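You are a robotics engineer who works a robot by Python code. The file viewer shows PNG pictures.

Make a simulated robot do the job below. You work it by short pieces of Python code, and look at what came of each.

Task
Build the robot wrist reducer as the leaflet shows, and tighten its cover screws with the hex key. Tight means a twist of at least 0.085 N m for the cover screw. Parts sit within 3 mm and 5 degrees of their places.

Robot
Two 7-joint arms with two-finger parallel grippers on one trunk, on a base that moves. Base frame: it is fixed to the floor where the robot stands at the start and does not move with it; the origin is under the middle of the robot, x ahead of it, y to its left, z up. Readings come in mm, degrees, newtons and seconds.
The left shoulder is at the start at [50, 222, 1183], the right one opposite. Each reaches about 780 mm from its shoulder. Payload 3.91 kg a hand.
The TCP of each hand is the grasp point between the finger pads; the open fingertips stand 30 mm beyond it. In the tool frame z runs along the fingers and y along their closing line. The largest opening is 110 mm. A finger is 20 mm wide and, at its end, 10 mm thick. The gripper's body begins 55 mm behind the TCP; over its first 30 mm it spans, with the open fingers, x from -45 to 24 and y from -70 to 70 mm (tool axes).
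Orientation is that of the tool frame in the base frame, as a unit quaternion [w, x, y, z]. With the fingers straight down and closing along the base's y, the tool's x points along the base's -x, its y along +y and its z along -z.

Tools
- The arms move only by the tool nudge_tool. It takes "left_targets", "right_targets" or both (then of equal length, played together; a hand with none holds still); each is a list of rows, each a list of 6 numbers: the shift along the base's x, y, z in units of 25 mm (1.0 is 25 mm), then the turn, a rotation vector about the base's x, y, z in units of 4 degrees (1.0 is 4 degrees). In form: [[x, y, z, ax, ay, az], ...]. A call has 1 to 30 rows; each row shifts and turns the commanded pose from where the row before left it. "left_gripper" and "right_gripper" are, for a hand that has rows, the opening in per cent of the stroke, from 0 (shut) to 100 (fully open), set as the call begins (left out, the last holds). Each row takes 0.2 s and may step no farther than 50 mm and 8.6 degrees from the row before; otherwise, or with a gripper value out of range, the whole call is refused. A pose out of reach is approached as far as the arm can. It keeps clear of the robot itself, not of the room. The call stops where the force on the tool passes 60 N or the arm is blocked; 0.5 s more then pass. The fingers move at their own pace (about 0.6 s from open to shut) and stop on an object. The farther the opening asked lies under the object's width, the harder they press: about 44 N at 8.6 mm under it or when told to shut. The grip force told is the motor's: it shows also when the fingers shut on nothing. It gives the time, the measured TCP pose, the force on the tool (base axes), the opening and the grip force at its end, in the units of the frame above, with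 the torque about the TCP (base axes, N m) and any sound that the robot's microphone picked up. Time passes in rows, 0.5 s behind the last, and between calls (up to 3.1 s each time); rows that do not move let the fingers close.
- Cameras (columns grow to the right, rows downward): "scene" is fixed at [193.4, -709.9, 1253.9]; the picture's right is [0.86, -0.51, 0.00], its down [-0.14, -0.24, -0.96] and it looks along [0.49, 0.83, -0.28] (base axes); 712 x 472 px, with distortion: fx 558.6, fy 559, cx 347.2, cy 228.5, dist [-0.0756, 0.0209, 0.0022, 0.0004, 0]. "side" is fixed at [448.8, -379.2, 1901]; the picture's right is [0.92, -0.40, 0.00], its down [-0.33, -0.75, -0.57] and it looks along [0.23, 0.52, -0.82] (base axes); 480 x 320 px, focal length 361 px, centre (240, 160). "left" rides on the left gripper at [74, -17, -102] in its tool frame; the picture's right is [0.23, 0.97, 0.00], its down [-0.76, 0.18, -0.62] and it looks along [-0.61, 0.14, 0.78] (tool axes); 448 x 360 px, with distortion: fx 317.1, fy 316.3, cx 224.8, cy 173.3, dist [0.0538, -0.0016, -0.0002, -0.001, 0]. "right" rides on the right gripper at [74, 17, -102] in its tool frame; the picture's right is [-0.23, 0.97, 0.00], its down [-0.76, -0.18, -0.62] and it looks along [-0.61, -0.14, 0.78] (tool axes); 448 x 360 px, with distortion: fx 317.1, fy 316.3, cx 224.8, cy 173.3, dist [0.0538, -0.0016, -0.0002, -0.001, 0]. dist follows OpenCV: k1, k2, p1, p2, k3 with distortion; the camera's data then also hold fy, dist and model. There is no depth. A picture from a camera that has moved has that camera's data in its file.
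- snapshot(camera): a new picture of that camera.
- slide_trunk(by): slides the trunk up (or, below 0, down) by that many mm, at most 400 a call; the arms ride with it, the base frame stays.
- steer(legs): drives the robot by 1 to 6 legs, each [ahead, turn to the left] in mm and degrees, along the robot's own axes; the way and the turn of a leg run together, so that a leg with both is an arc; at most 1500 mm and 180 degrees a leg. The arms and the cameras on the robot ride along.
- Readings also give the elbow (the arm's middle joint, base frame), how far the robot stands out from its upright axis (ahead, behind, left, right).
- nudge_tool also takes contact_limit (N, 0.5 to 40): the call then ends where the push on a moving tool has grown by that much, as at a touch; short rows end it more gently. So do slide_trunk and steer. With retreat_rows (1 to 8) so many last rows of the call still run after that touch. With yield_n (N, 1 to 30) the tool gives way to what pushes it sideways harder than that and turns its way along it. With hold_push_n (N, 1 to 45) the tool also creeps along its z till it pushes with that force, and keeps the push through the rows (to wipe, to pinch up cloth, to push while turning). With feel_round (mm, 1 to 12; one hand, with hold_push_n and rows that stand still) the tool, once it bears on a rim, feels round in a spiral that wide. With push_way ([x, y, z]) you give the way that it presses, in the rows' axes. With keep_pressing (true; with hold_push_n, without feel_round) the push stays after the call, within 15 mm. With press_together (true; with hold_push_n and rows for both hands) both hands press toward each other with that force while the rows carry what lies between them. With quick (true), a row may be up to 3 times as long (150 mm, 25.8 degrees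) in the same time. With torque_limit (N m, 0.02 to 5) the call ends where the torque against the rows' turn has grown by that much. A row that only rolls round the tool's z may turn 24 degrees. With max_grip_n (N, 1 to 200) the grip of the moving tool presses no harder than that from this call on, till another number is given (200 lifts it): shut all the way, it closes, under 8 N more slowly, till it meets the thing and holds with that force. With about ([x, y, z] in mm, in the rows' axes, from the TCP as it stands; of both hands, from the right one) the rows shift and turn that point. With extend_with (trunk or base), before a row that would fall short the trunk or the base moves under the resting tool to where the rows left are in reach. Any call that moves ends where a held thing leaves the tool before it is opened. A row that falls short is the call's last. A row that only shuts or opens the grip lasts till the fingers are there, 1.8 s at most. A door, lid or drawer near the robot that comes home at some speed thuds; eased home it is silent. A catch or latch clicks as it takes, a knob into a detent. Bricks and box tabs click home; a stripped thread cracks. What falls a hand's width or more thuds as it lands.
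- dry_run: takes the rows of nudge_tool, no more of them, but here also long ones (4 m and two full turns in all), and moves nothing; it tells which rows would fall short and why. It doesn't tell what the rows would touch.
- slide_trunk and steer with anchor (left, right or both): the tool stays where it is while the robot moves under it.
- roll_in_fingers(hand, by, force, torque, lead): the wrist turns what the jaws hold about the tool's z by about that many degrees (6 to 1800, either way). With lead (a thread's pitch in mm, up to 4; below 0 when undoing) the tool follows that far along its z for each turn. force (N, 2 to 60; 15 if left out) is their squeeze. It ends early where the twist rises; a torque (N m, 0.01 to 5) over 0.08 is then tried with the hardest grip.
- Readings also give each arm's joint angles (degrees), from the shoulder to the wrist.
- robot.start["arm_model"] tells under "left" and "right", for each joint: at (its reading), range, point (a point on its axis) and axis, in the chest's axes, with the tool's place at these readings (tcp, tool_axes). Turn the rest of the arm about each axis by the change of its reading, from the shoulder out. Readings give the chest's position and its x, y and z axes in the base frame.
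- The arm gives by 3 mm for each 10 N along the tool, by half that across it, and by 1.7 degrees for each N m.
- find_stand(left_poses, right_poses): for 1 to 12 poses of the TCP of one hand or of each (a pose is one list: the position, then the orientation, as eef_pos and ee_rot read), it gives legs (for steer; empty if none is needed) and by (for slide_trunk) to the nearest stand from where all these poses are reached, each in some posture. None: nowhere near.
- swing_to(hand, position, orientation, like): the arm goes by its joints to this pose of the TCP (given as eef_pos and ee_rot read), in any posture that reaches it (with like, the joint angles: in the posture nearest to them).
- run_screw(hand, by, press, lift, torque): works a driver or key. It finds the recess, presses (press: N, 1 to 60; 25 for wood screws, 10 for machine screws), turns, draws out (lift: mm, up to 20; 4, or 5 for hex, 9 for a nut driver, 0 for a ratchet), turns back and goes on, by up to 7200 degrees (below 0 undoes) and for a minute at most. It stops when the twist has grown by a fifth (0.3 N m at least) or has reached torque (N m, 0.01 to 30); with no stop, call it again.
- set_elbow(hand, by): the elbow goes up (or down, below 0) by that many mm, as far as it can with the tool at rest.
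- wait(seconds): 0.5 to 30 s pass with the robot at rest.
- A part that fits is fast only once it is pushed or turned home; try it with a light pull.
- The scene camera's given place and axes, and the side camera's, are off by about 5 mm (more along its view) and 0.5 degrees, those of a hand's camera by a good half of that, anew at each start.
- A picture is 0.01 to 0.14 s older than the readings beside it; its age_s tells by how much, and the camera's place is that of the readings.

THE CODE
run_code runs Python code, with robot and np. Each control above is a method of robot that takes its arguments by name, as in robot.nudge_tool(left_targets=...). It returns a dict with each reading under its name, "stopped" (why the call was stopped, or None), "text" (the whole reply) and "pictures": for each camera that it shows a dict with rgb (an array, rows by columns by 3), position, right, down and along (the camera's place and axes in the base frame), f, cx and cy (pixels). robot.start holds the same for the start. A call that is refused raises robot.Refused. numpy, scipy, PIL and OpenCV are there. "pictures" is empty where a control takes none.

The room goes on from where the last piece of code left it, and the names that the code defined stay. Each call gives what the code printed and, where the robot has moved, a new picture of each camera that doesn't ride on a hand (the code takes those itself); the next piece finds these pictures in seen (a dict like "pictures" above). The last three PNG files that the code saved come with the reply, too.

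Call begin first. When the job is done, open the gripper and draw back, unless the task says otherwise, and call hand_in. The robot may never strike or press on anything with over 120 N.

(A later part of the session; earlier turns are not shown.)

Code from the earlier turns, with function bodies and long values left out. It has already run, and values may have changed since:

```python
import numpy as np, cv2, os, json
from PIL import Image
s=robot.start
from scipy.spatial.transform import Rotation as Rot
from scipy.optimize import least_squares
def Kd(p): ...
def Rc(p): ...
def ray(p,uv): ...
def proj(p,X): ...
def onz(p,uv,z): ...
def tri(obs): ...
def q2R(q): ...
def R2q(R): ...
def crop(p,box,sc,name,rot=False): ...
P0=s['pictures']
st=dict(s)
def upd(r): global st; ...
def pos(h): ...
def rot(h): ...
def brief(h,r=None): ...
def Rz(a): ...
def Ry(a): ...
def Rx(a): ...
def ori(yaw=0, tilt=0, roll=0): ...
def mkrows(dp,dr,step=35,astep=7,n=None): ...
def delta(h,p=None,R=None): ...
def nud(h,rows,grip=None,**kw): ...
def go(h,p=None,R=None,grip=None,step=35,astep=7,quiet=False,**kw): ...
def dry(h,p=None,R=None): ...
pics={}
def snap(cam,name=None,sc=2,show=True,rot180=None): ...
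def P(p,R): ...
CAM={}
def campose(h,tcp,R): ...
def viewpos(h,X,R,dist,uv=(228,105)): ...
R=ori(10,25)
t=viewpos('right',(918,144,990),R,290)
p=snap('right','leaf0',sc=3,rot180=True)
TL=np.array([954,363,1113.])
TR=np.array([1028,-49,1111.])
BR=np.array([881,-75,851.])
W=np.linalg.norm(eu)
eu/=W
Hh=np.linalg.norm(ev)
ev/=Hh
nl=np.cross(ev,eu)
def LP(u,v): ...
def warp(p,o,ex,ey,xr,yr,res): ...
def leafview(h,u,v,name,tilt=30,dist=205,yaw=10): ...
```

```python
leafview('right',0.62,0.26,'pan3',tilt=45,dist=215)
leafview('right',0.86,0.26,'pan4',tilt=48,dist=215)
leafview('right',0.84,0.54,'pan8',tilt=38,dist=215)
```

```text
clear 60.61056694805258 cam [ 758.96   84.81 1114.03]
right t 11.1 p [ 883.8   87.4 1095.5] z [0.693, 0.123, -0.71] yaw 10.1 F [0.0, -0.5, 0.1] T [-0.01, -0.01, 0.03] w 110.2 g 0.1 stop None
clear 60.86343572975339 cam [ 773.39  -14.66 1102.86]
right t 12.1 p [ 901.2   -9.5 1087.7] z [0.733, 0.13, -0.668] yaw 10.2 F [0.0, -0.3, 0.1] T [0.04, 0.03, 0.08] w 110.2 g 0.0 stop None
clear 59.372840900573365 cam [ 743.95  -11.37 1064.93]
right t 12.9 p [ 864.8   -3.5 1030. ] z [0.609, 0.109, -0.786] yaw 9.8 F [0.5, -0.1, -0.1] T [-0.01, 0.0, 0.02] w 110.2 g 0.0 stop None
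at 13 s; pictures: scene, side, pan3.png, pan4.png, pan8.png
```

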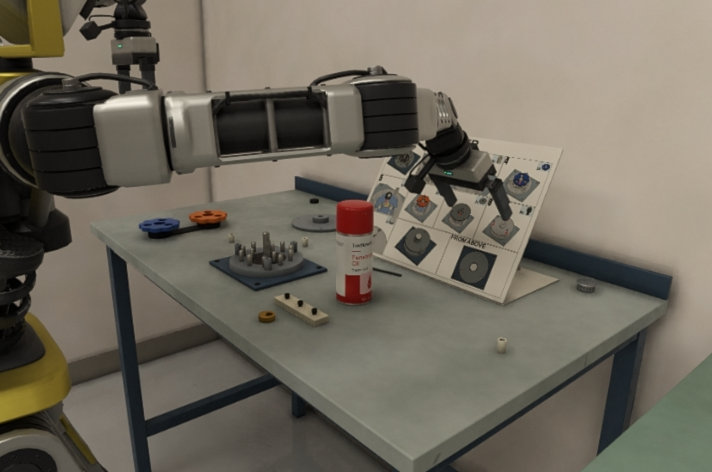

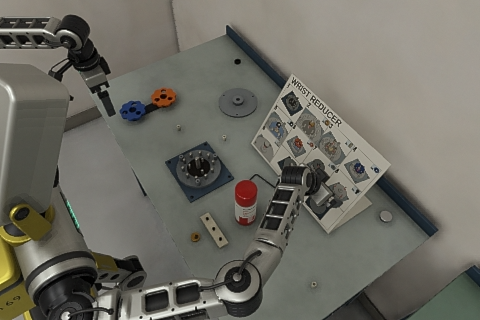

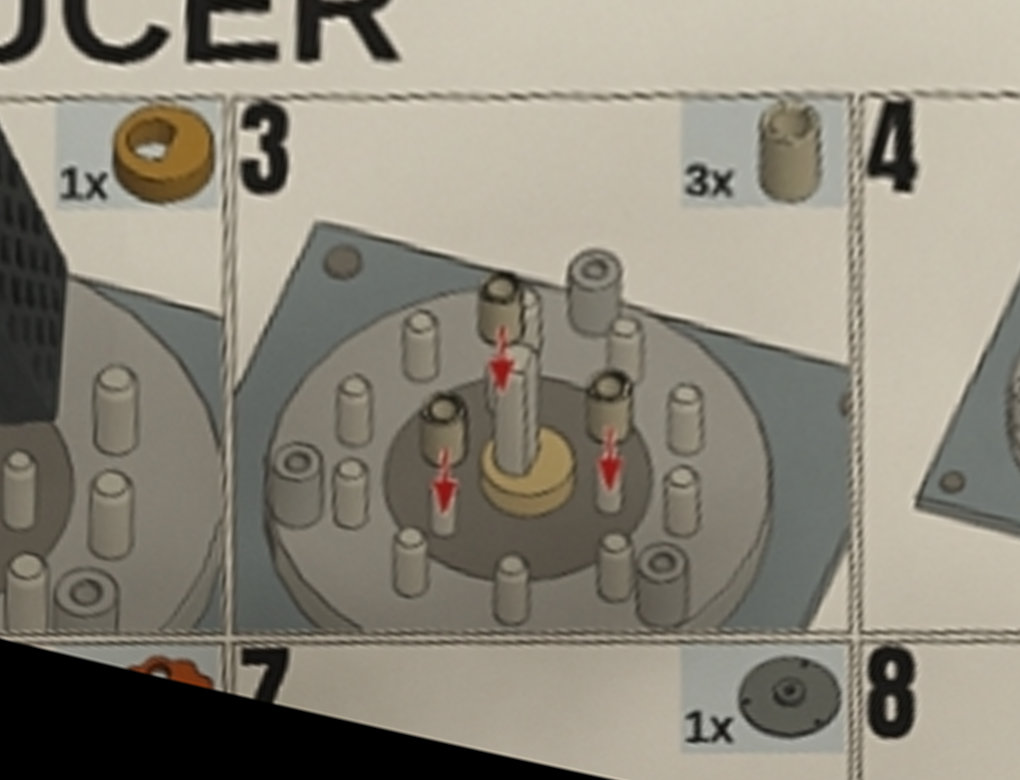

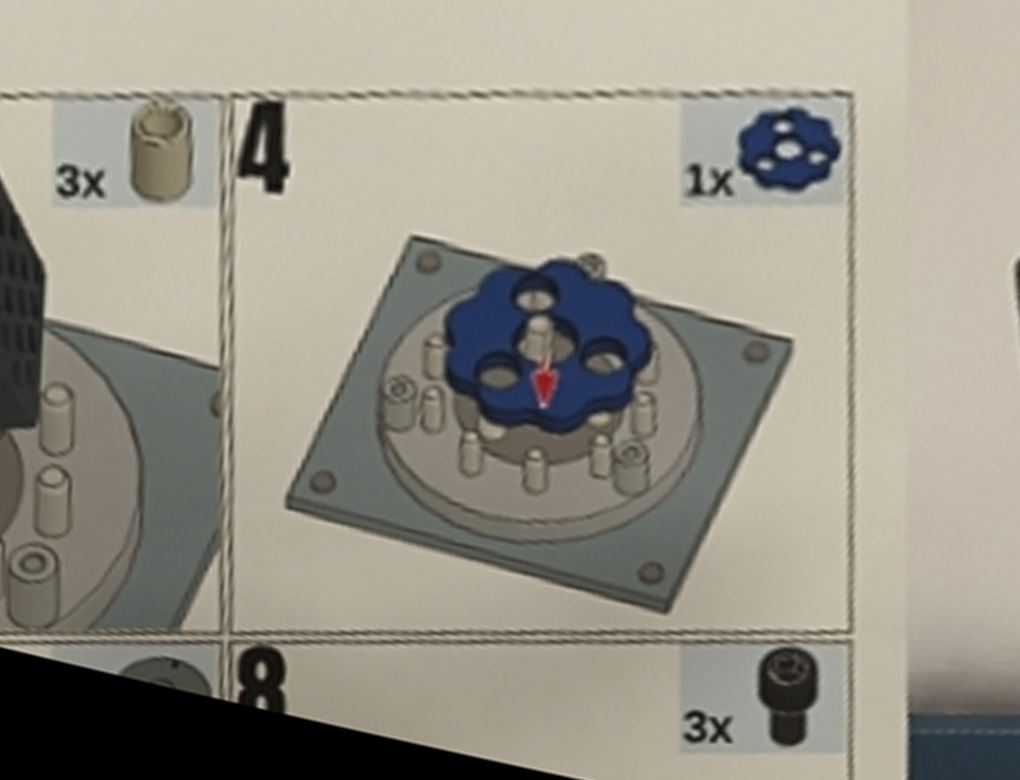

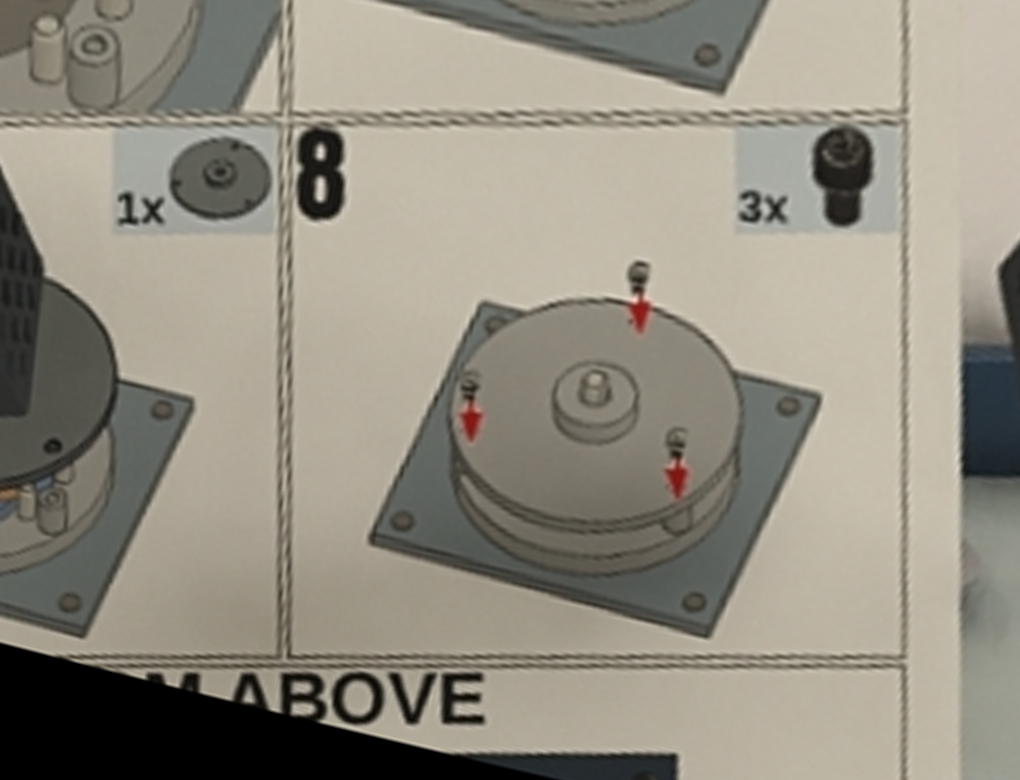

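```python
go('right',[800,-90,1140],ori(10,30))
go('right',[600,-170,1180],ori(10,0))
go('left',[650,330,1180],ori(10,30))
leafview('left',0.36,0.26,'pan2',tilt=48,dist=215)
leafview('left',0.14,0.54,'pan5',tilt=35,dist=205)
leafview('left',0.14,0.83,'pan9',tilt=25,dist=205)
```

```text
right t 14.4 p [ 797.3  -91.3 1140.5] z [0.489, 0.085, -0.868] yaw 10.0 F [-0.1, -0.3, 0.3] T [0.01, 0.04, 0.02] w 110.2 g 0.1 stop None
right t 16.3 p [ 602.  -168.  1180.2] z [0.006, 0.001, -1.0] yaw 10.0 F [-0.4, 0.0, -0.5] T [-0.02, 0.01, 0.01] w 110.2 g 0.2 stop None
left t 18.5 p [ 650.7  332.1 1179.8] z [0.493, 0.085, -0.866] yaw 10.2 F [-0.8, 0.3, 0.0] T [-0.03, -0.05, -0.02] w 110.1 g 0.1 stop None
clear 60.69919267738678 cam [ 744.6   148.78 1104.65]
left hand would fall short: row 2, 3, 4, 5, 6, 7, 8 (row 2: joint 1, 2 at its end (1 is at the shoulder); short by 35.0 mm and 2.0 degrees; the last pose is in reach with the trunk moved by 50.0 mm; with extend_with the robot looks for a place from which the rows are in reach)
clear 48.23496182497626 cam [ 713.96  238.   1072.02]
left hand would fall short: row 2, 3, 4, 5, 6, 7 (row 2: joint 1, 2 at its end (1 is at the shoulder); short by 24.0 mm and 0.0 degrees; another posture of the arm reaches the last pose; with extend_with the robot looks for a place from which the rows are in reach)
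clear 44.377495566295046 cam [ 691.04  233.93 1025.96]
left hand would fall short: row 2, 3, 4, 5, 6, 7, 8 (row 2: joint 1, 2 at its end (1 is at the shoulder); short by 13.0 mm and 0.0 degrees; another posture of the arm reaches the last pose; with extend_with the robot looks for a place from which the rows are in reach)
at 18 s; pictures: scene, side
```

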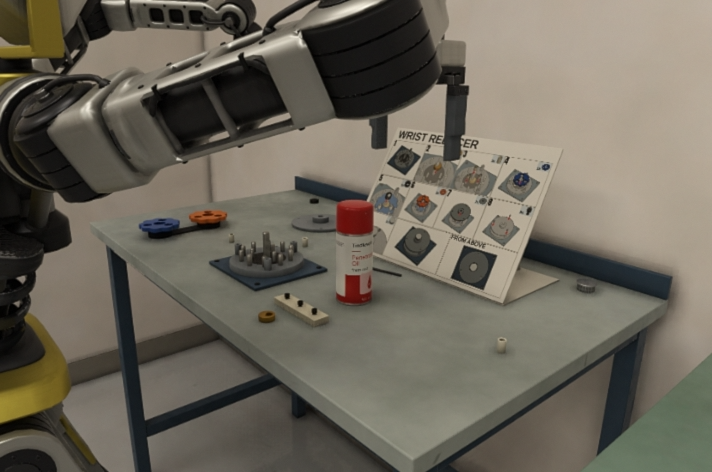

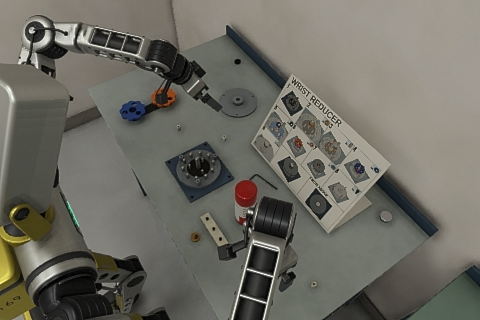

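```python
AM=s['arm_model']
def fk_chest(h,q):
    m=AM[h]; R=np.eye(3); t=np.zeros(3); pts=[]
    for i in range(7):
        a=np.array(m['axis'][i]); a=a/np.linalg.norm(a); p=np.array(m['point'][i])
        pts.append(R@p+t)
        Ri=Rot.from_rotvec(a*np.radians(q[i]-m['at'][i])).as_matrix()
        t=t+R@(p-Ri@p); R=R@Ri
    return R@np.array(m['tcp'])+t, R@np.array(m['tool_axes']).T, np.array(pts)
def chest(): return np.array(st['chest position']),np.array(st['chest axes']).T
def fk(h,q,ch=None):
    c,C=ch or chest(); p,R,pts=fk_chest(h,q); return c+C@p,C@R,c+pts@C.T
def ik(h,p,R,q0,ch=None,w=0.02):
    lo,hi=np.array(AM[h]['range']).T; q0=np.clip(np.array(q0,float),lo+1,hi-1)
    def f(q):
        a,b,_=fk(h,q,ch); return np.r_[a-p,Rot.from_matrix(b@R.T).as_rotvec(degrees=True)*3,(q-q0)*w]
    r=least_squares(f,q0,bounds=(lo,hi)); return r.x,np.linalg.norm(r.fun[:6])
for h in('left','right'):
    q=st[h+'_joint angles']; a,b,pts=fk(h,q); print(h,q,a,pos(h),pts[3],st[h+'_elbow'])
rng=np.random.default_rng(0); lo,hi=np.array(AM['left']['range']).T
for i in range(14):
    q,e=ik('left',np.array([595,302,920.]),ori(10,0),rng.uniform(lo,hi))
    if e<1: print(q.round(0),fk('left',q)[2][3])
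```

```text
left [-46.6, 146.5, 59.8, 92.8, -78.9, 66.8, -126.1] [ 648.86  331.64 1180.06] [ 650.7  332.1 1179.8] [ 317.94  480.48 1351.89] [318.2, 481.2, 1353.5]
right [121.4, 61.5, -95.0, 98.4, -71.4, 109.9, -140.0] [ 602.06 -169.   1178.12] [ 601.8 -168.4 1180.4] [ 414.32 -362.26 1263.81] [412.5, -365.6, 1263.1]
[  52.   23.  -46.   89. -128.  111. -136.] [ 359.07  442.08 1020.25]
[  72.   33.  -78.   89. -105.   92. -127.] [ 372.72  486.14 1106.12]
[  95.   31. -112.   89.  -85.   71. -125.] [ 388.09  482.08 1200.03]
[  48.   19.  -39.   89.   44. -115.   40.] [ 356.15  422.36 1001.33]
[  48.   19.  -39.   89.   44. -115.   40.] [ 356.15  422.37 1001.34]
[  62.   30.  -63.   89.   65. -101.   50.] [ 366.06  472.04 1064.82]
[  59.   29.  -59.   89.   62. -103.   49.] [ 364.23  465.91 1053.18]
at 18 s; pictures: none, as the robot has not moved
```

```python
def pathchk(h,q1):
    q0=np.array(st[h+'_joint angles'])
    for a in np.linspace(0,1,9):
        p,R,pts=fk(h,q0+(q1-q0)*a); print('%.2f'%a,'tcp',p.round(0),'elb',pts[3].round(0),'wr',pts[5].round(0))
tp=np.array([650,380,1180.]);Rt=ori(10,30)
q,e=ik('left',tp,Rt,[100,35,-95,85,-85,80,-125]);print(q,e);pathchk('left',q)
```

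```text
[ 113.46   43.51  -92.47   91.02  -94.77   82.99 -132.45] 0.002188438462877783
0.00 tcp [ 649.  332. 1180.] elb [ 318.  480. 1352.] wr [ 555.  316. 1344.]
0.12 tcp [ 602.  502. 1245.] elb [ 225.  521. 1367.] wr [ 502.  445. 1396.]
0.25 tcp [ 521.  626. 1254.] elb [ 145.  553. 1337.] wr [ 426.  556. 1402.]
0.38 tcp [ 467.  686. 1203.] elb [ 101.  576. 1276.] wr [ 372.  631. 1359.]
0.50 tcp [ 471.  681. 1135.] elb [ 105.  591. 1210.] wr [ 373.  658. 1295.]
0.62 tcp [ 524.  623. 1092.] elb [ 152.  596. 1164.] wr [ 424.  634. 1254.]
0.75 tcp [ 587.  534. 1094.] elb [ 222.  588. 1159.] wr [ 493.  565. 1256.]
0.88 tcp [ 631.  444. 1129.] elb [ 288.  564. 1199.] wr [ 542.  467. 1295.]
1.00 tcp [ 650.  380. 1180.] elb [ 327.  523. 1273.] wr [ 556.  364. 1345.]
at 18 s; pictures: none, as the robot has not moved
```

```python
def swing(h,p,R,like=None):
    a=dict(hand=h,position=[float(x) for x in p],orientation=[float(x) for x in R2q(R)])
    if like is not None: a['like']=[float(x) for x in like]
    r=upd(robot.swing_to(**a)); brief(h); print(st[h+'_joint angles']); return r
swing('left',tp,Rt,q)
leafview('left',0.36,0.26,'pan2',tilt=48,dist=215)
leafview('left',0.14,0.54,'pan5',tilt=35,dist=205)
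leafview('left',0.14,0.83,'pan9',tilt=25,dist=205)
```

```text
left t 24.0 p [ 650.1  379.8 1180.5] z [0.495, 0.086, -0.865] yaw 10.0 F [-0.2, 0.3, -0.6] T [-0.02, 0.03, 0.02] w 110.1 g 0.0 stop None
[112.1, 43.8, -90.4, 91.4, -95.8, 84.0, -132.5]
clear 60.69919267738678 cam [ 744.6   148.78 1104.65]
left t 26.5 p [ 863.5  189.6 1089.4] z [0.725, 0.13, -0.676] yaw 10.2 F [0.2, 0.4, 0.5] T [-0.01, 0.0, 0.0] w 110.1 g 0.1 stop None
clear 48.23496182497626 cam [ 713.96  238.   1072.02]
left t 27.7 p [ 827.1  273.3 1032.2] z [0.569, 0.102, -0.816] yaw 9.8 F [0.0, 0.3, -0.4] T [-0.01, 0.03, -0.02] w 110.1 g 0.1 stop None
clear 44.377495566295046 cam [ 691.04  233.93 1025.96]
left t 28.8 p [794.5 271.3 965. ] z [0.417, 0.071, -0.906] yaw 9.9 F [0.6, -0.1, 0.1] T [-0.02, 0.0, -0.03] w 110.1 g 0.0 stop None
at 29 s; pictures: scene, side, pan2.png, pan5.png, pan9.png
```

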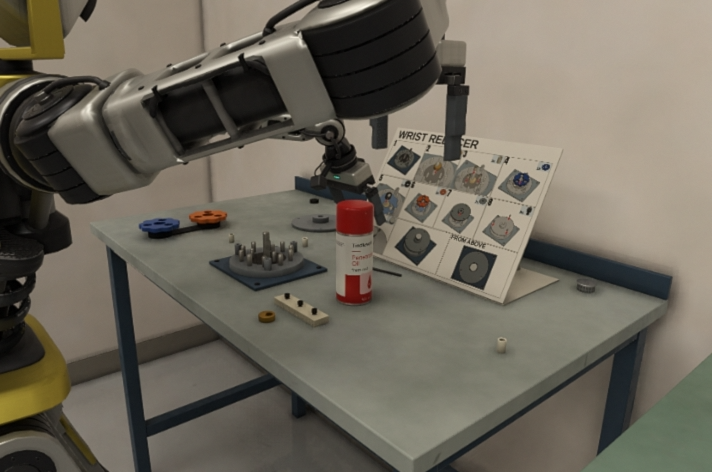

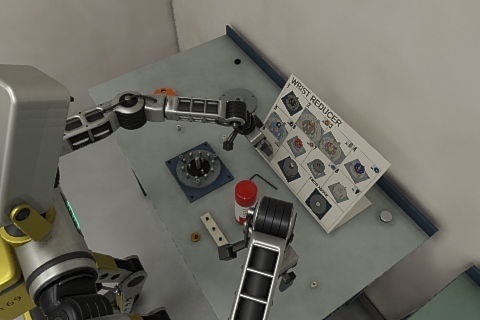

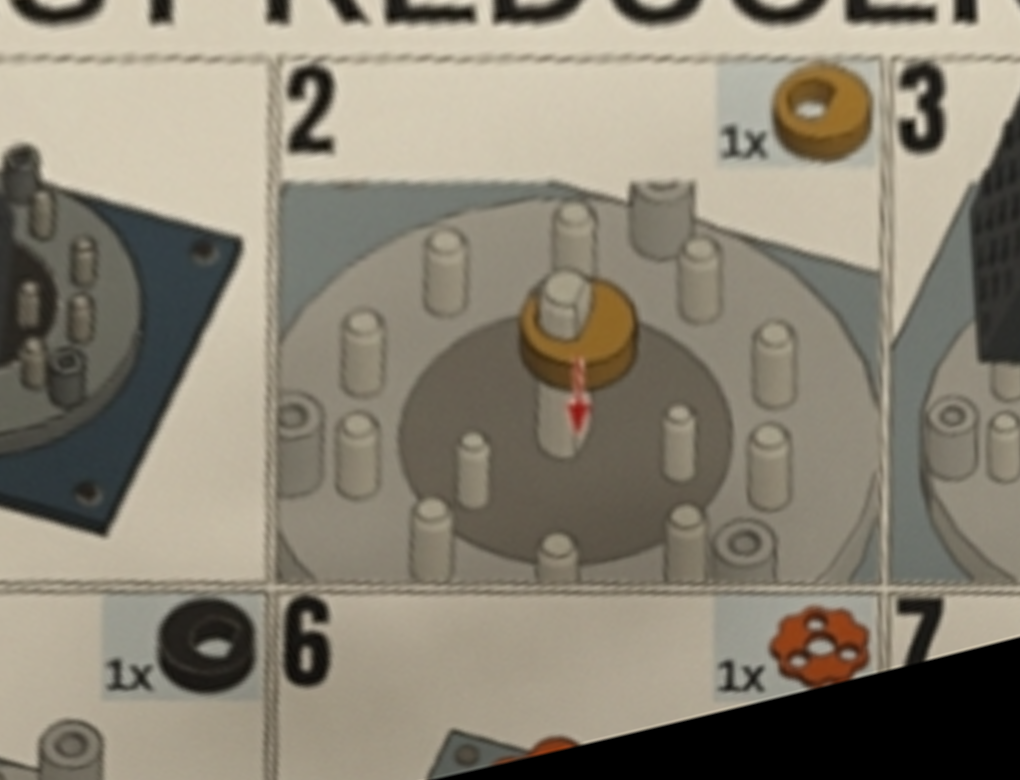

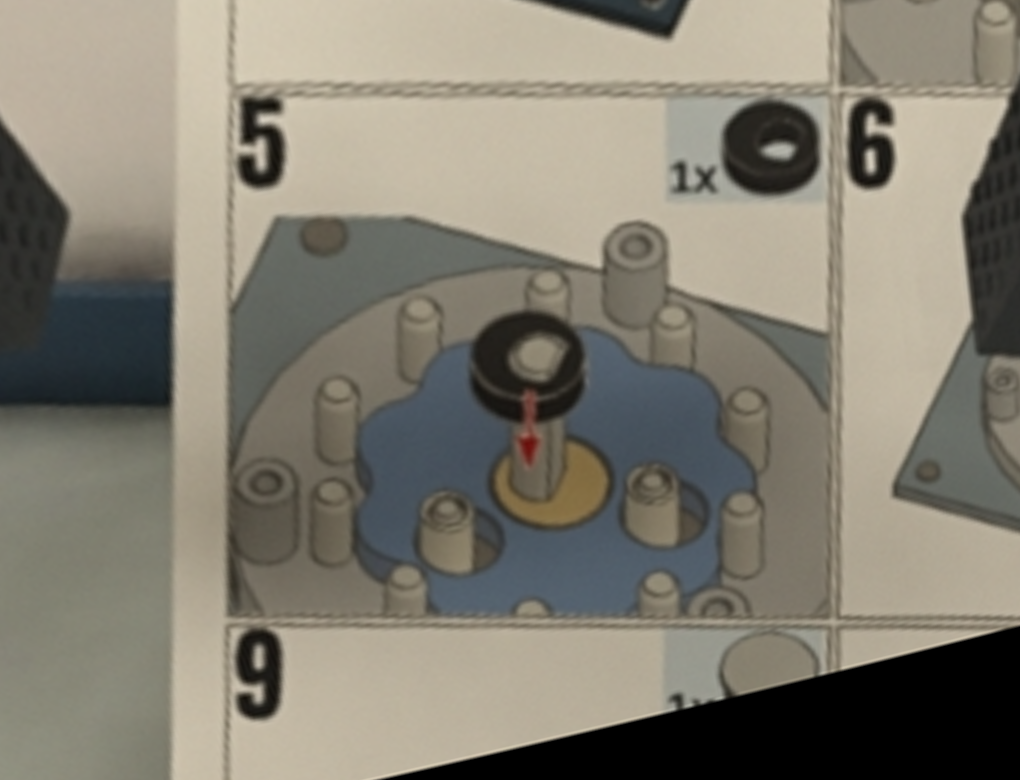

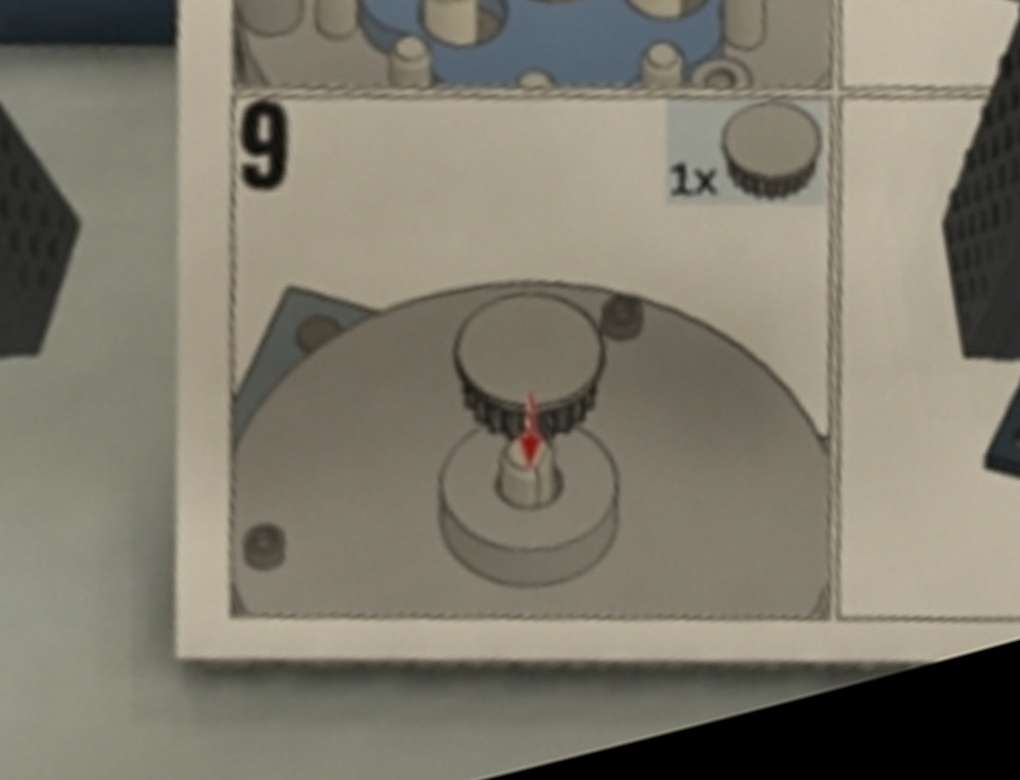

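```python
leafview('left',0.38,0.54,'pan6',tilt=35,dist=205)
leafview('left',0.14,0.26,'pan1',tilt=45,dist=215)
Image.fromarray(warp(pics['pan9'],LP(0.38,0.83),eu,ev,(-85,85),(-65,65),6)).save('panF.png')
print(st['left_joint angles'],st['left_elbow'])
```

```text
clear 48.234961824976246 cam [ 731.72  139.12 1071.54]
left hand would fall short: row 3, 4 (row 3: the arm is stretched; short by 10.0 mm and 1.0 degrees; no clear posture reaches the last pose from here; it does with the base 100.0 mm ahead and 0.0 to the left; it does with the tool turned by [-13.0, -24.0, -12.0] degrees about the base axes; with extend_with the robot looks for a place from which the rows are in reach)
clear 60.392782047676306 cam [ 731.69  240.02 1115.74]
left t 30.2 p [ 853.1  277.6 1098.3] z [0.694, 0.12, -0.709] yaw 10.2 F [0.0, 0.2, -0.5] T [-0.01, -0.05, 0.02] w 110.1 g 0.1 stop None
[97.1, 2.6, -95.8, 35.3, -108.4, 55.6, -139.6] [444.7, 343.8, 1216.1]
at 30 s; pictures: scene, side, pan1.png, panF.png
```

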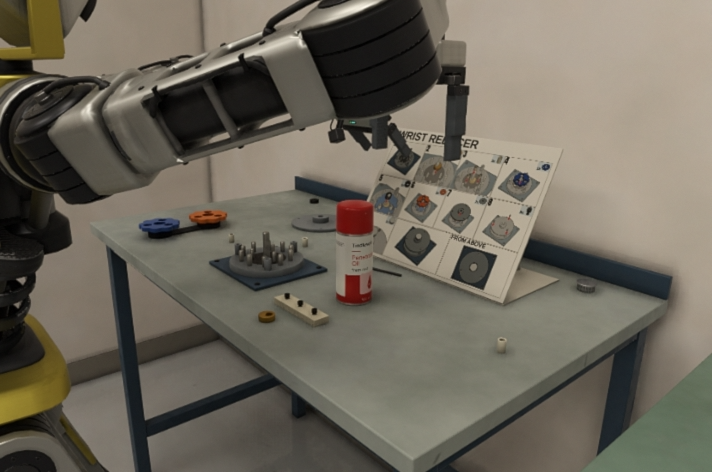

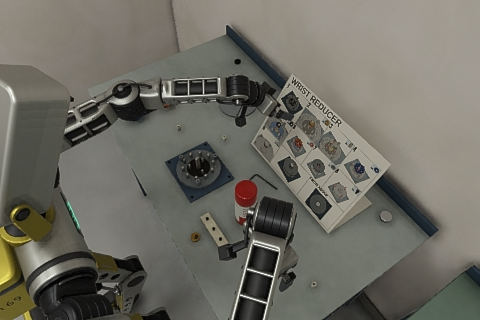

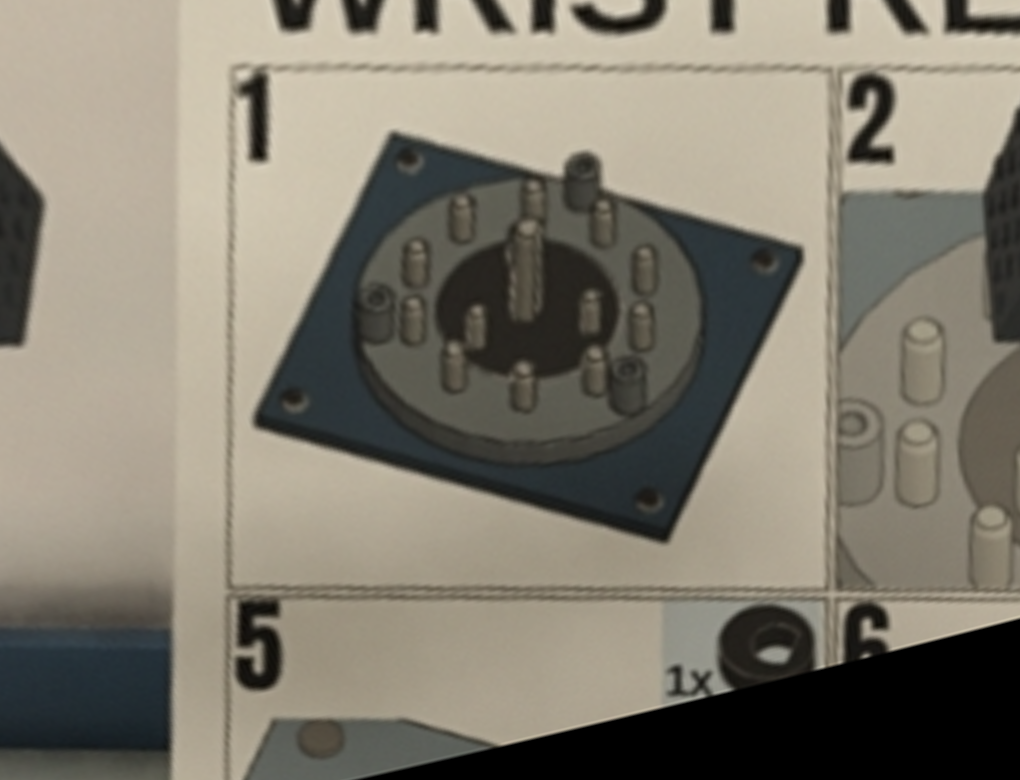

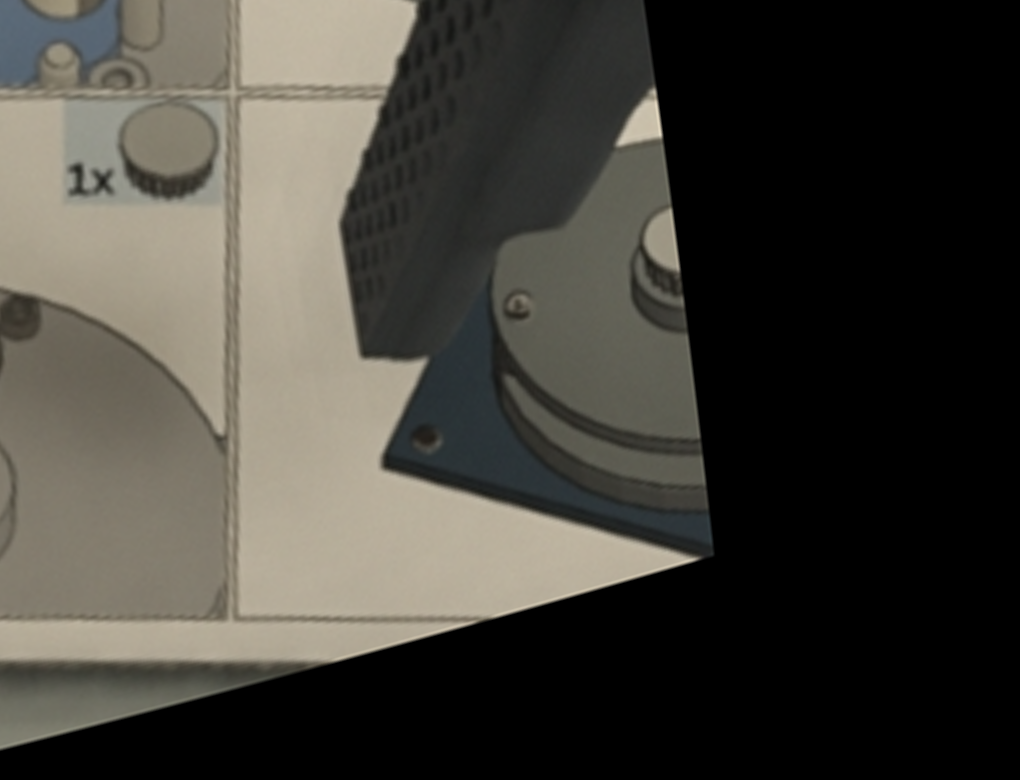

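```python
go('left',[700,320,1100],ori(10,10))
HC=np.array([595,302,880.])
def view(h,X,yaw,tilt,dist,name,uv=(228,105),roll=0,show=True,sc=2.5):
    R=ori(yaw,tilt,roll);t=viewpos(h,X,R,dist,uv)
    d=dry(h,t,R)
    if 'every' not in d: print(name,d); return
    go(h,t,R); upd(robot.wait(seconds=0.5)); p=snap(h,name,show=False)
    if show: crop(p,(0,0,448,260),sc,name+'.png')
    print(name,'cam in tool',(p['position']-p['tcp'])@p['R'],st[h+'_joint angles'])
    return p
view('left',HC,10,0,250,'h0',sc=3)
view('left',HC,10,-24,250,'h1',sc=3)
view('left',HC,60,0,250,'h2',sc=3);
```

```text
left t 31.7 p [ 701.3  320.4 1098. ] z [0.173, 0.029, -0.984] yaw 9.7 F [0.0, 0.1, -0.4] T [0.0, 0.0, -0.01] w 110.1 g 0.0 stop None
left t 33.2 p [ 561.6  287.5 1001.4] z [0.003, 0.006, -1.0] yaw 10.1 F [1.6, 0.1, -0.5] T [0.01, 0.04, 0.01] w 110.1 g 0.0 stop None
h0 cam in tool [  73.81  -15.97 -102.83] [94.0, 36.9, -93.4, 100.0, -87.2, 88.8, -117.3]
left t 34.9 p [ 614.8  293.9 1005.7] z [-0.405, -0.078, -0.911] yaw 10.0 F [-0.4, 0.3, 1.0] T [-0.01, 0.03, 0.03] w 110.1 g 0.0 stop None
h1 cam in tool [  74.47  -16.93 -104.27] [91.1, 17.7, -92.7, 55.1, -72.6, 107.5, -140.9]
left t 37.4 p [ 589.   266.4 1000.6] z [0.001, -0.002, -1.0] yaw 60.3 F [-0.2, -0.1, 0.0] T [-0.03, 0.0, -0.02] w 110.1 g 0.1 stop None
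h2 cam in tool [  73.55  -16.39 -104.38] [95.3, 30.5, -95.4, 91.9, -85.3, 87.1, -69.1]
at 38 s; pictures: scene, side, h0.png, h1.png, h2.png
```

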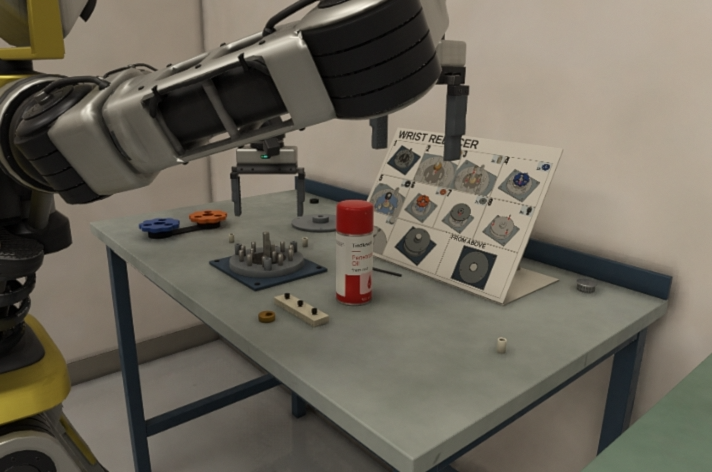

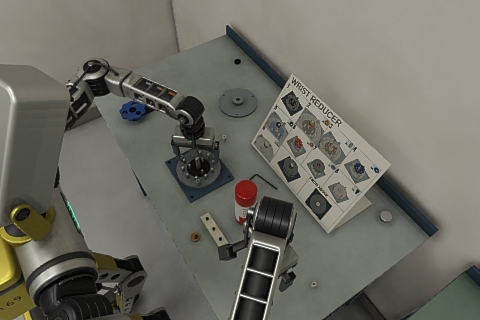

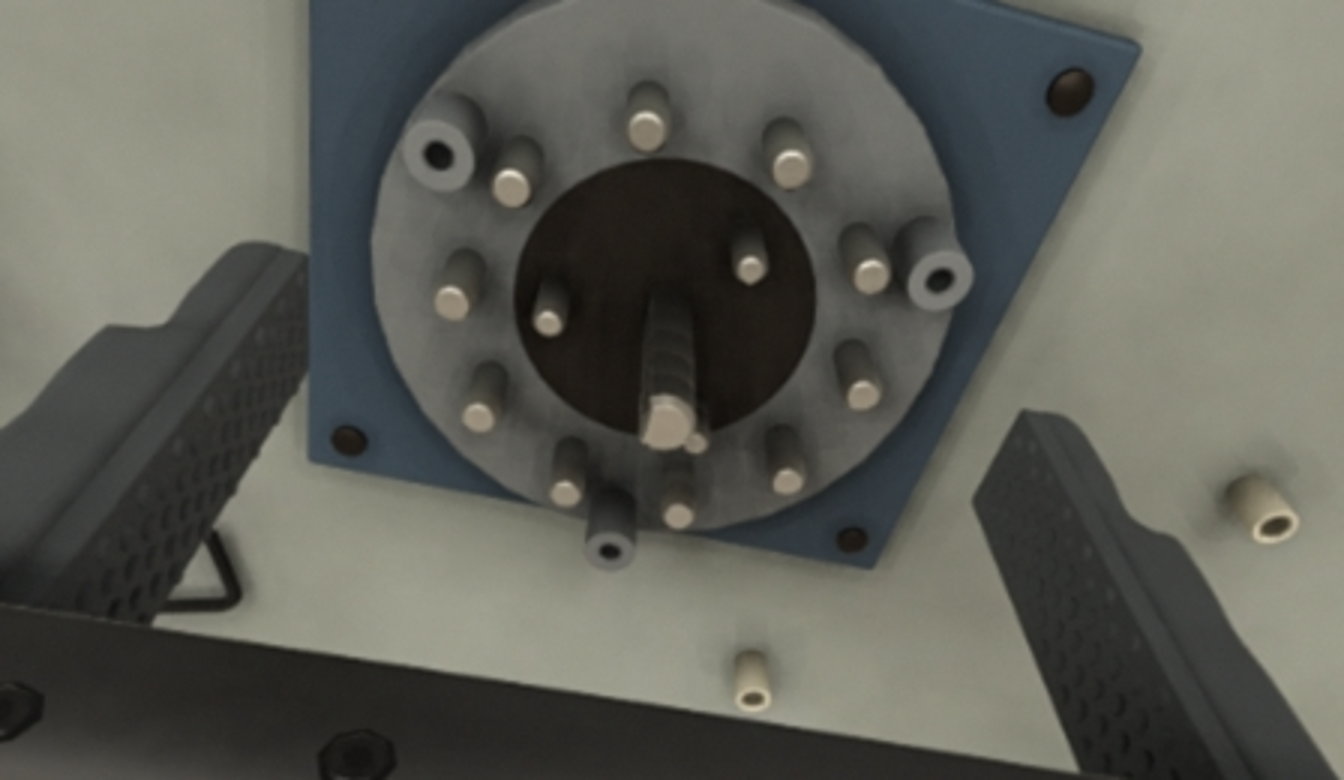

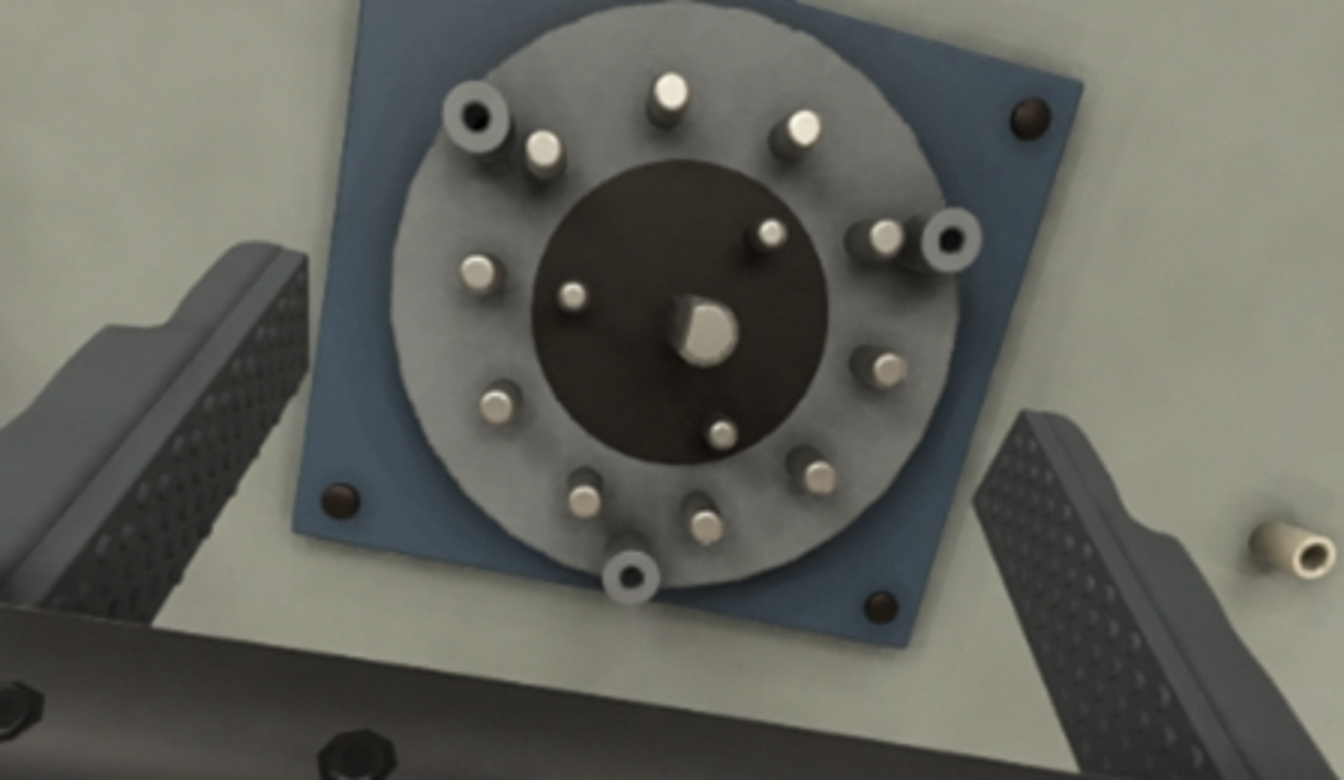

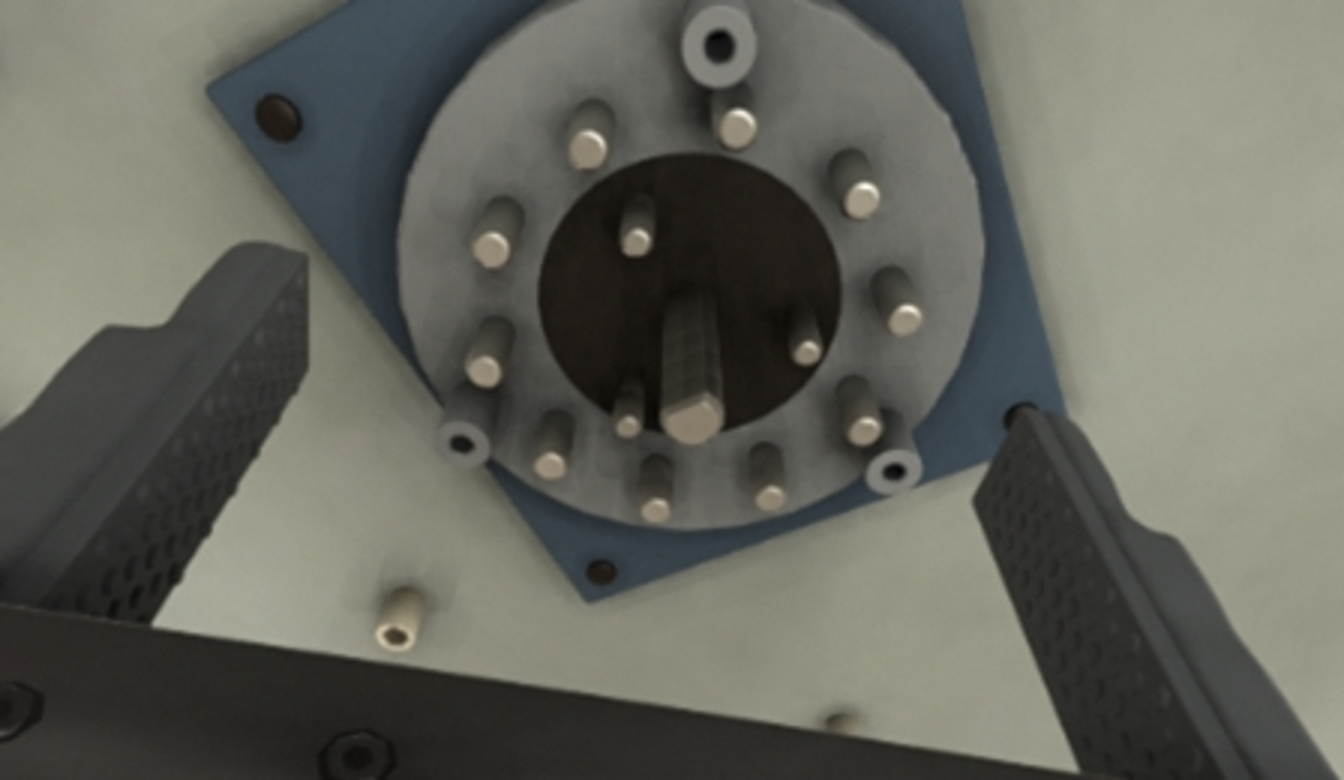

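```python
view('left',HC,105,0,250,'h3',show=False)
view('left',HC,150,0,250,'h4',show=False)
view('left',HC,100,-20,240,'h5',show=False)
view('left',HC,55,15,260,'h6',show=False)
view('left',HC,10,20,260,'h7',show=False)
view('left',HC,-22,0,225,'h8',show=False)
view('left',HC,10,-10,330,'h9',show=False)
view('left',HC,10,-15,215,'h10',show=False,roll=8)
def montage(ims,cols,name):
    w=max(i.shape[1] for i in ims);h=max(i.shape[0] for i in ims);rows=-(-len(ims)//cols)
    M=np.zeros((rows*h,cols*w,3),np.uint8)
    for k,i in enumerate(ims): M[k//cols*h:k//cols*h+i.shape[0],k%cols*w:k%cols*w+i.shape[1]]=i
    Image.fromarray(M).save(name)
montage([pics['h%d'%i]['rgb'][:260] for i in range(3,11) if 'h%d'%i in pics],3,'m.png')
```

```text
left t 39.6 p [ 613.7  272.  1003.1] z [0.0, -0.0, -1.0] yaw 104.9 F [0.4, -0.9, 0.9] T [0.0, 0.02, -0.01] w 110.1 g 0.0 stop None
h3 cam in tool [  73.53  -17.83 -104.  ] [95.3, 27.6, -95.6, 84.4, -85.0, 87.4, -29.1]
left t 41.9 p [ 631.8  293.8 1002.3] z [-0.005, -0.003, -1.0] yaw 150.2 F [-0.4, -0.1, -0.1] T [0.02, -0.04, -0.01] w 110.1 g 0.1 stop None
h4 cam in tool [  72.09  -16.57 -103.14] [95.1, 27.7, -96.7, 79.0, -84.6, 86.6, 10.7]
left t 44.6 p [601.6 314.4 995.1] z [0.065, -0.334, -0.94] yaw 100.2 F [0.2, 0.0, -0.6] T [-0.02, 0.0, 0.02] w 110.1 g 0.1 stop None
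h5 cam in tool [  73.    -17.66 -104.2 ] [86.7, 44.0, -87.5, 89.7, -78.2, 76.1, -46.5]
left t 47.2 p [565.  237.6 998.1] z [0.152, 0.215, -0.965] yaw 54.9 F [-0.7, 0.3, -0.1] T [0.0, -0.03, 0.02] w 110.1 g 0.1 stop None
h6 cam in tool [  72.8   -15.43 -103.7 ] [97.5, 24.7, -99.7, 103.4, -97.5, 90.3, -56.8]
left t 49.6 p [518.  276.6 987.5] z [0.337, 0.057, -0.94] yaw 10.0 F [0.2, 0.2, -0.4] T [0.03, -0.02, -0.05] w 110.1 g 0.1 stop None
h7 cam in tool [  73.9   -15.86 -106.75] [98.5, 43.8, -103.3, 126.1, -109.5, 77.9, -95.0]
left t 51.6 p [569.8 300.9 981.8] z [0.002, -0.002, -1.0] yaw -22.4 F [-0.3, -0.8, -0.2] T [0.0, 0.02, -0.01] w 110.1 g 0.0 stop None
h8 cam in tool [  75.73  -15.96 -103.51] [99.3, 37.3, -103.5, 98.1, -83.8, 81.1, -153.1]
left t 53.6 p [ 566.1  278.3 1082.1] z [-0.18, -0.026, -0.983] yaw 9.9 F [-0.5, -0.3, -0.3] T [-0.03, 0.02, 0.03] w 110.1 g 0.0 stop None
h9 cam in tool [  72.85  -16.52 -104.05] [107.7, 29.9, -98.5, 86.3, -66.5, 97.8, -124.5]
left t 55.3 p [601.9 284.8 968.7] z [-0.275, 0.091, -0.957] yaw 8.0 F [-0.9, 0.1, -0.4] T [0.03, 0.0, 0.0] w 110.1 g 0.2 stop None
h10 cam in tool [  74.9   -17.66 -103.72] [96.4, 19.5, -106.0, 70.6, -73.8, 94.8, -132.3]
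at 56 s; pictures: scene, side, m.png
```

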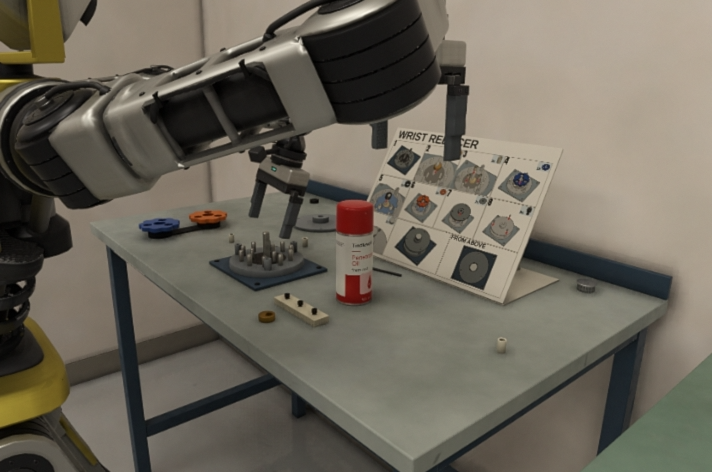

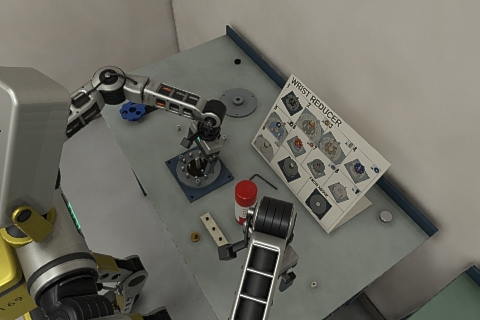

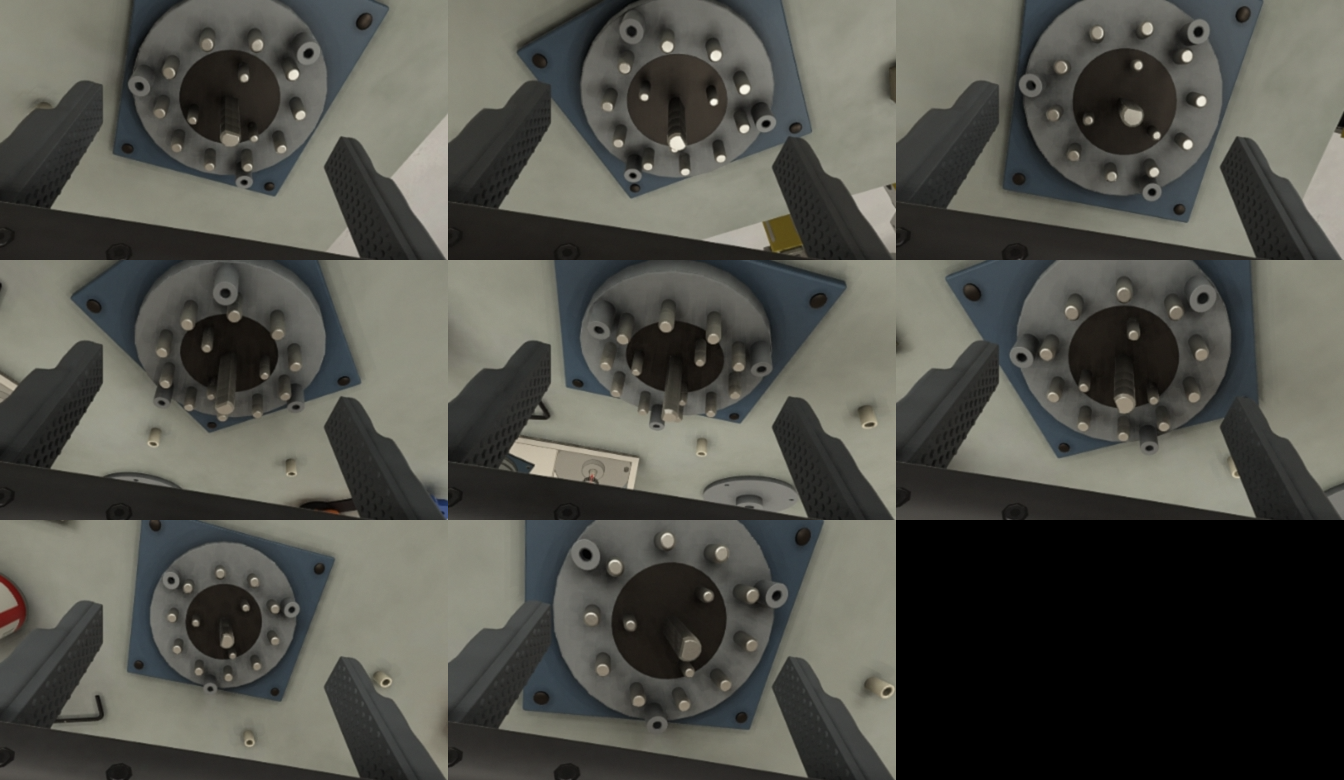

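```python
f3=lambda a:(np.array(a,float)+.5)/3-.5
man={'postA':[(437,155),(476,116),(719,46)],'postB':[(939,279),(951,239),(461,443)],'postC':[(609,551),(631,577),(894,471)],
'r0':[(646,131),(671,90),(587,149)],'r1':[(791,168),(804,127),(490,250)],'r2':[(871,274),(885,236),(483,369)],'r3':[(862,394),(888,369),(549,465)],'r4':[(787,480),(820,477),(654,510)],
'r5':[(678,515),(706,526),(770,498)],'r6':[(565,492),(584,501),(863,429)],'r7':[(478,417),(496,407),(904,318)],'r8':[(451,303),(476,272),(861,199)],'r9':[(511,187),(542,148),(737,128)],
'oA':[(750,268),(771,232),(635,242)],'oB':[(547,321),(572,296),(806,351)],'oC':[(695,442),(722,434),(627,426)],
'bA':[(1070,91),(1029,118),(278,117)],'bB':[(851,539),(881,607),(600,572)],'bC':[(349,440),(340,501),(1021,416)]}
X3={}
for k,v in man.items():
    X,e=tri([(pics['h%d'%i],f3(v[i])) for i in range(3)]); X3[k]=X; print(k,X,np.array(e).ravel())
```

```text
postA [571.81 239.57 896.58] [ 0.4  0.9  0.5 -0.6 -0.4 -1. ]
postB [571.42 294.75 995.54] [-84.5  83.4 -53.8 -21.6 124.7  43. ]
postC [ 588.58  284.59 1003.81] [ -10.8   25.3   15.7 -103.3  -60.9   37.9]
r0 [567.85 268.39 900.58] [-24.5  23.6 -22.   19.7  61.4  12.2]
r1 [566.17 277.79 965.69] [-63.6  64.1 -44.6  -3.8 111.3  41.2]
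r2 [576.43 297.54 964.27] [-61.7  56.2 -43.4  -2.8 101.7  35.4]
r3 [604.61 340.62 901.61] [-23.3  17.  -20.8  16.2  49.5   8. ]
r4 [619.1  347.48 895.92] [ 0.2  0.7  0.4 -0.3 -0.2 -0.8]
r5 [602.59 307.71 958.62] [  0.5   9.7  12.6 -45.3 -34.3  10.4]
r6 [588.79 279.27 990.41] [ -4.9  22.   16.9 -82.4 -54.9  23.9]
r7 [580.88 262.88 989.88] [ -5.3  23.   16.  -85.6 -61.1  26.1]
r8 [575.78 254.06 958.08] [ -0.2  10.8  12.2 -50.8 -43.6  13.3]
r9 [572.19 255.52 896.42] [-0.1  0.8  0.9 -0.5 -0.4 -1. ]
oA [583.51 306.61 866.79] [-16.4  -0.4 -18.8  16.1  33.8  18.2]
oB [580.17 273.97 949.58] [  4.   17.   14.  -32.5 -24.6  -6.8]
oC [617.95 319.66 895.08] [ 0.2  0.7  0.5 -0.5 -0.4 -0.7]
bA [ 546.99  240.8  1118.33] [   -1191.6     1369.4  -411820.6 -1602131.4     1220.5     1412. ]
bB [653.4  392.93 861.59] [ 0.2  0.6  0.3 -0.4 -0.3 -0.6]
bC [ 576.22  251.92 1032.74] [ -14.7   73.3   28.2 -169.9  -88.9   34.4]
at 56 s; pictures: none, as the robot has not moved
```

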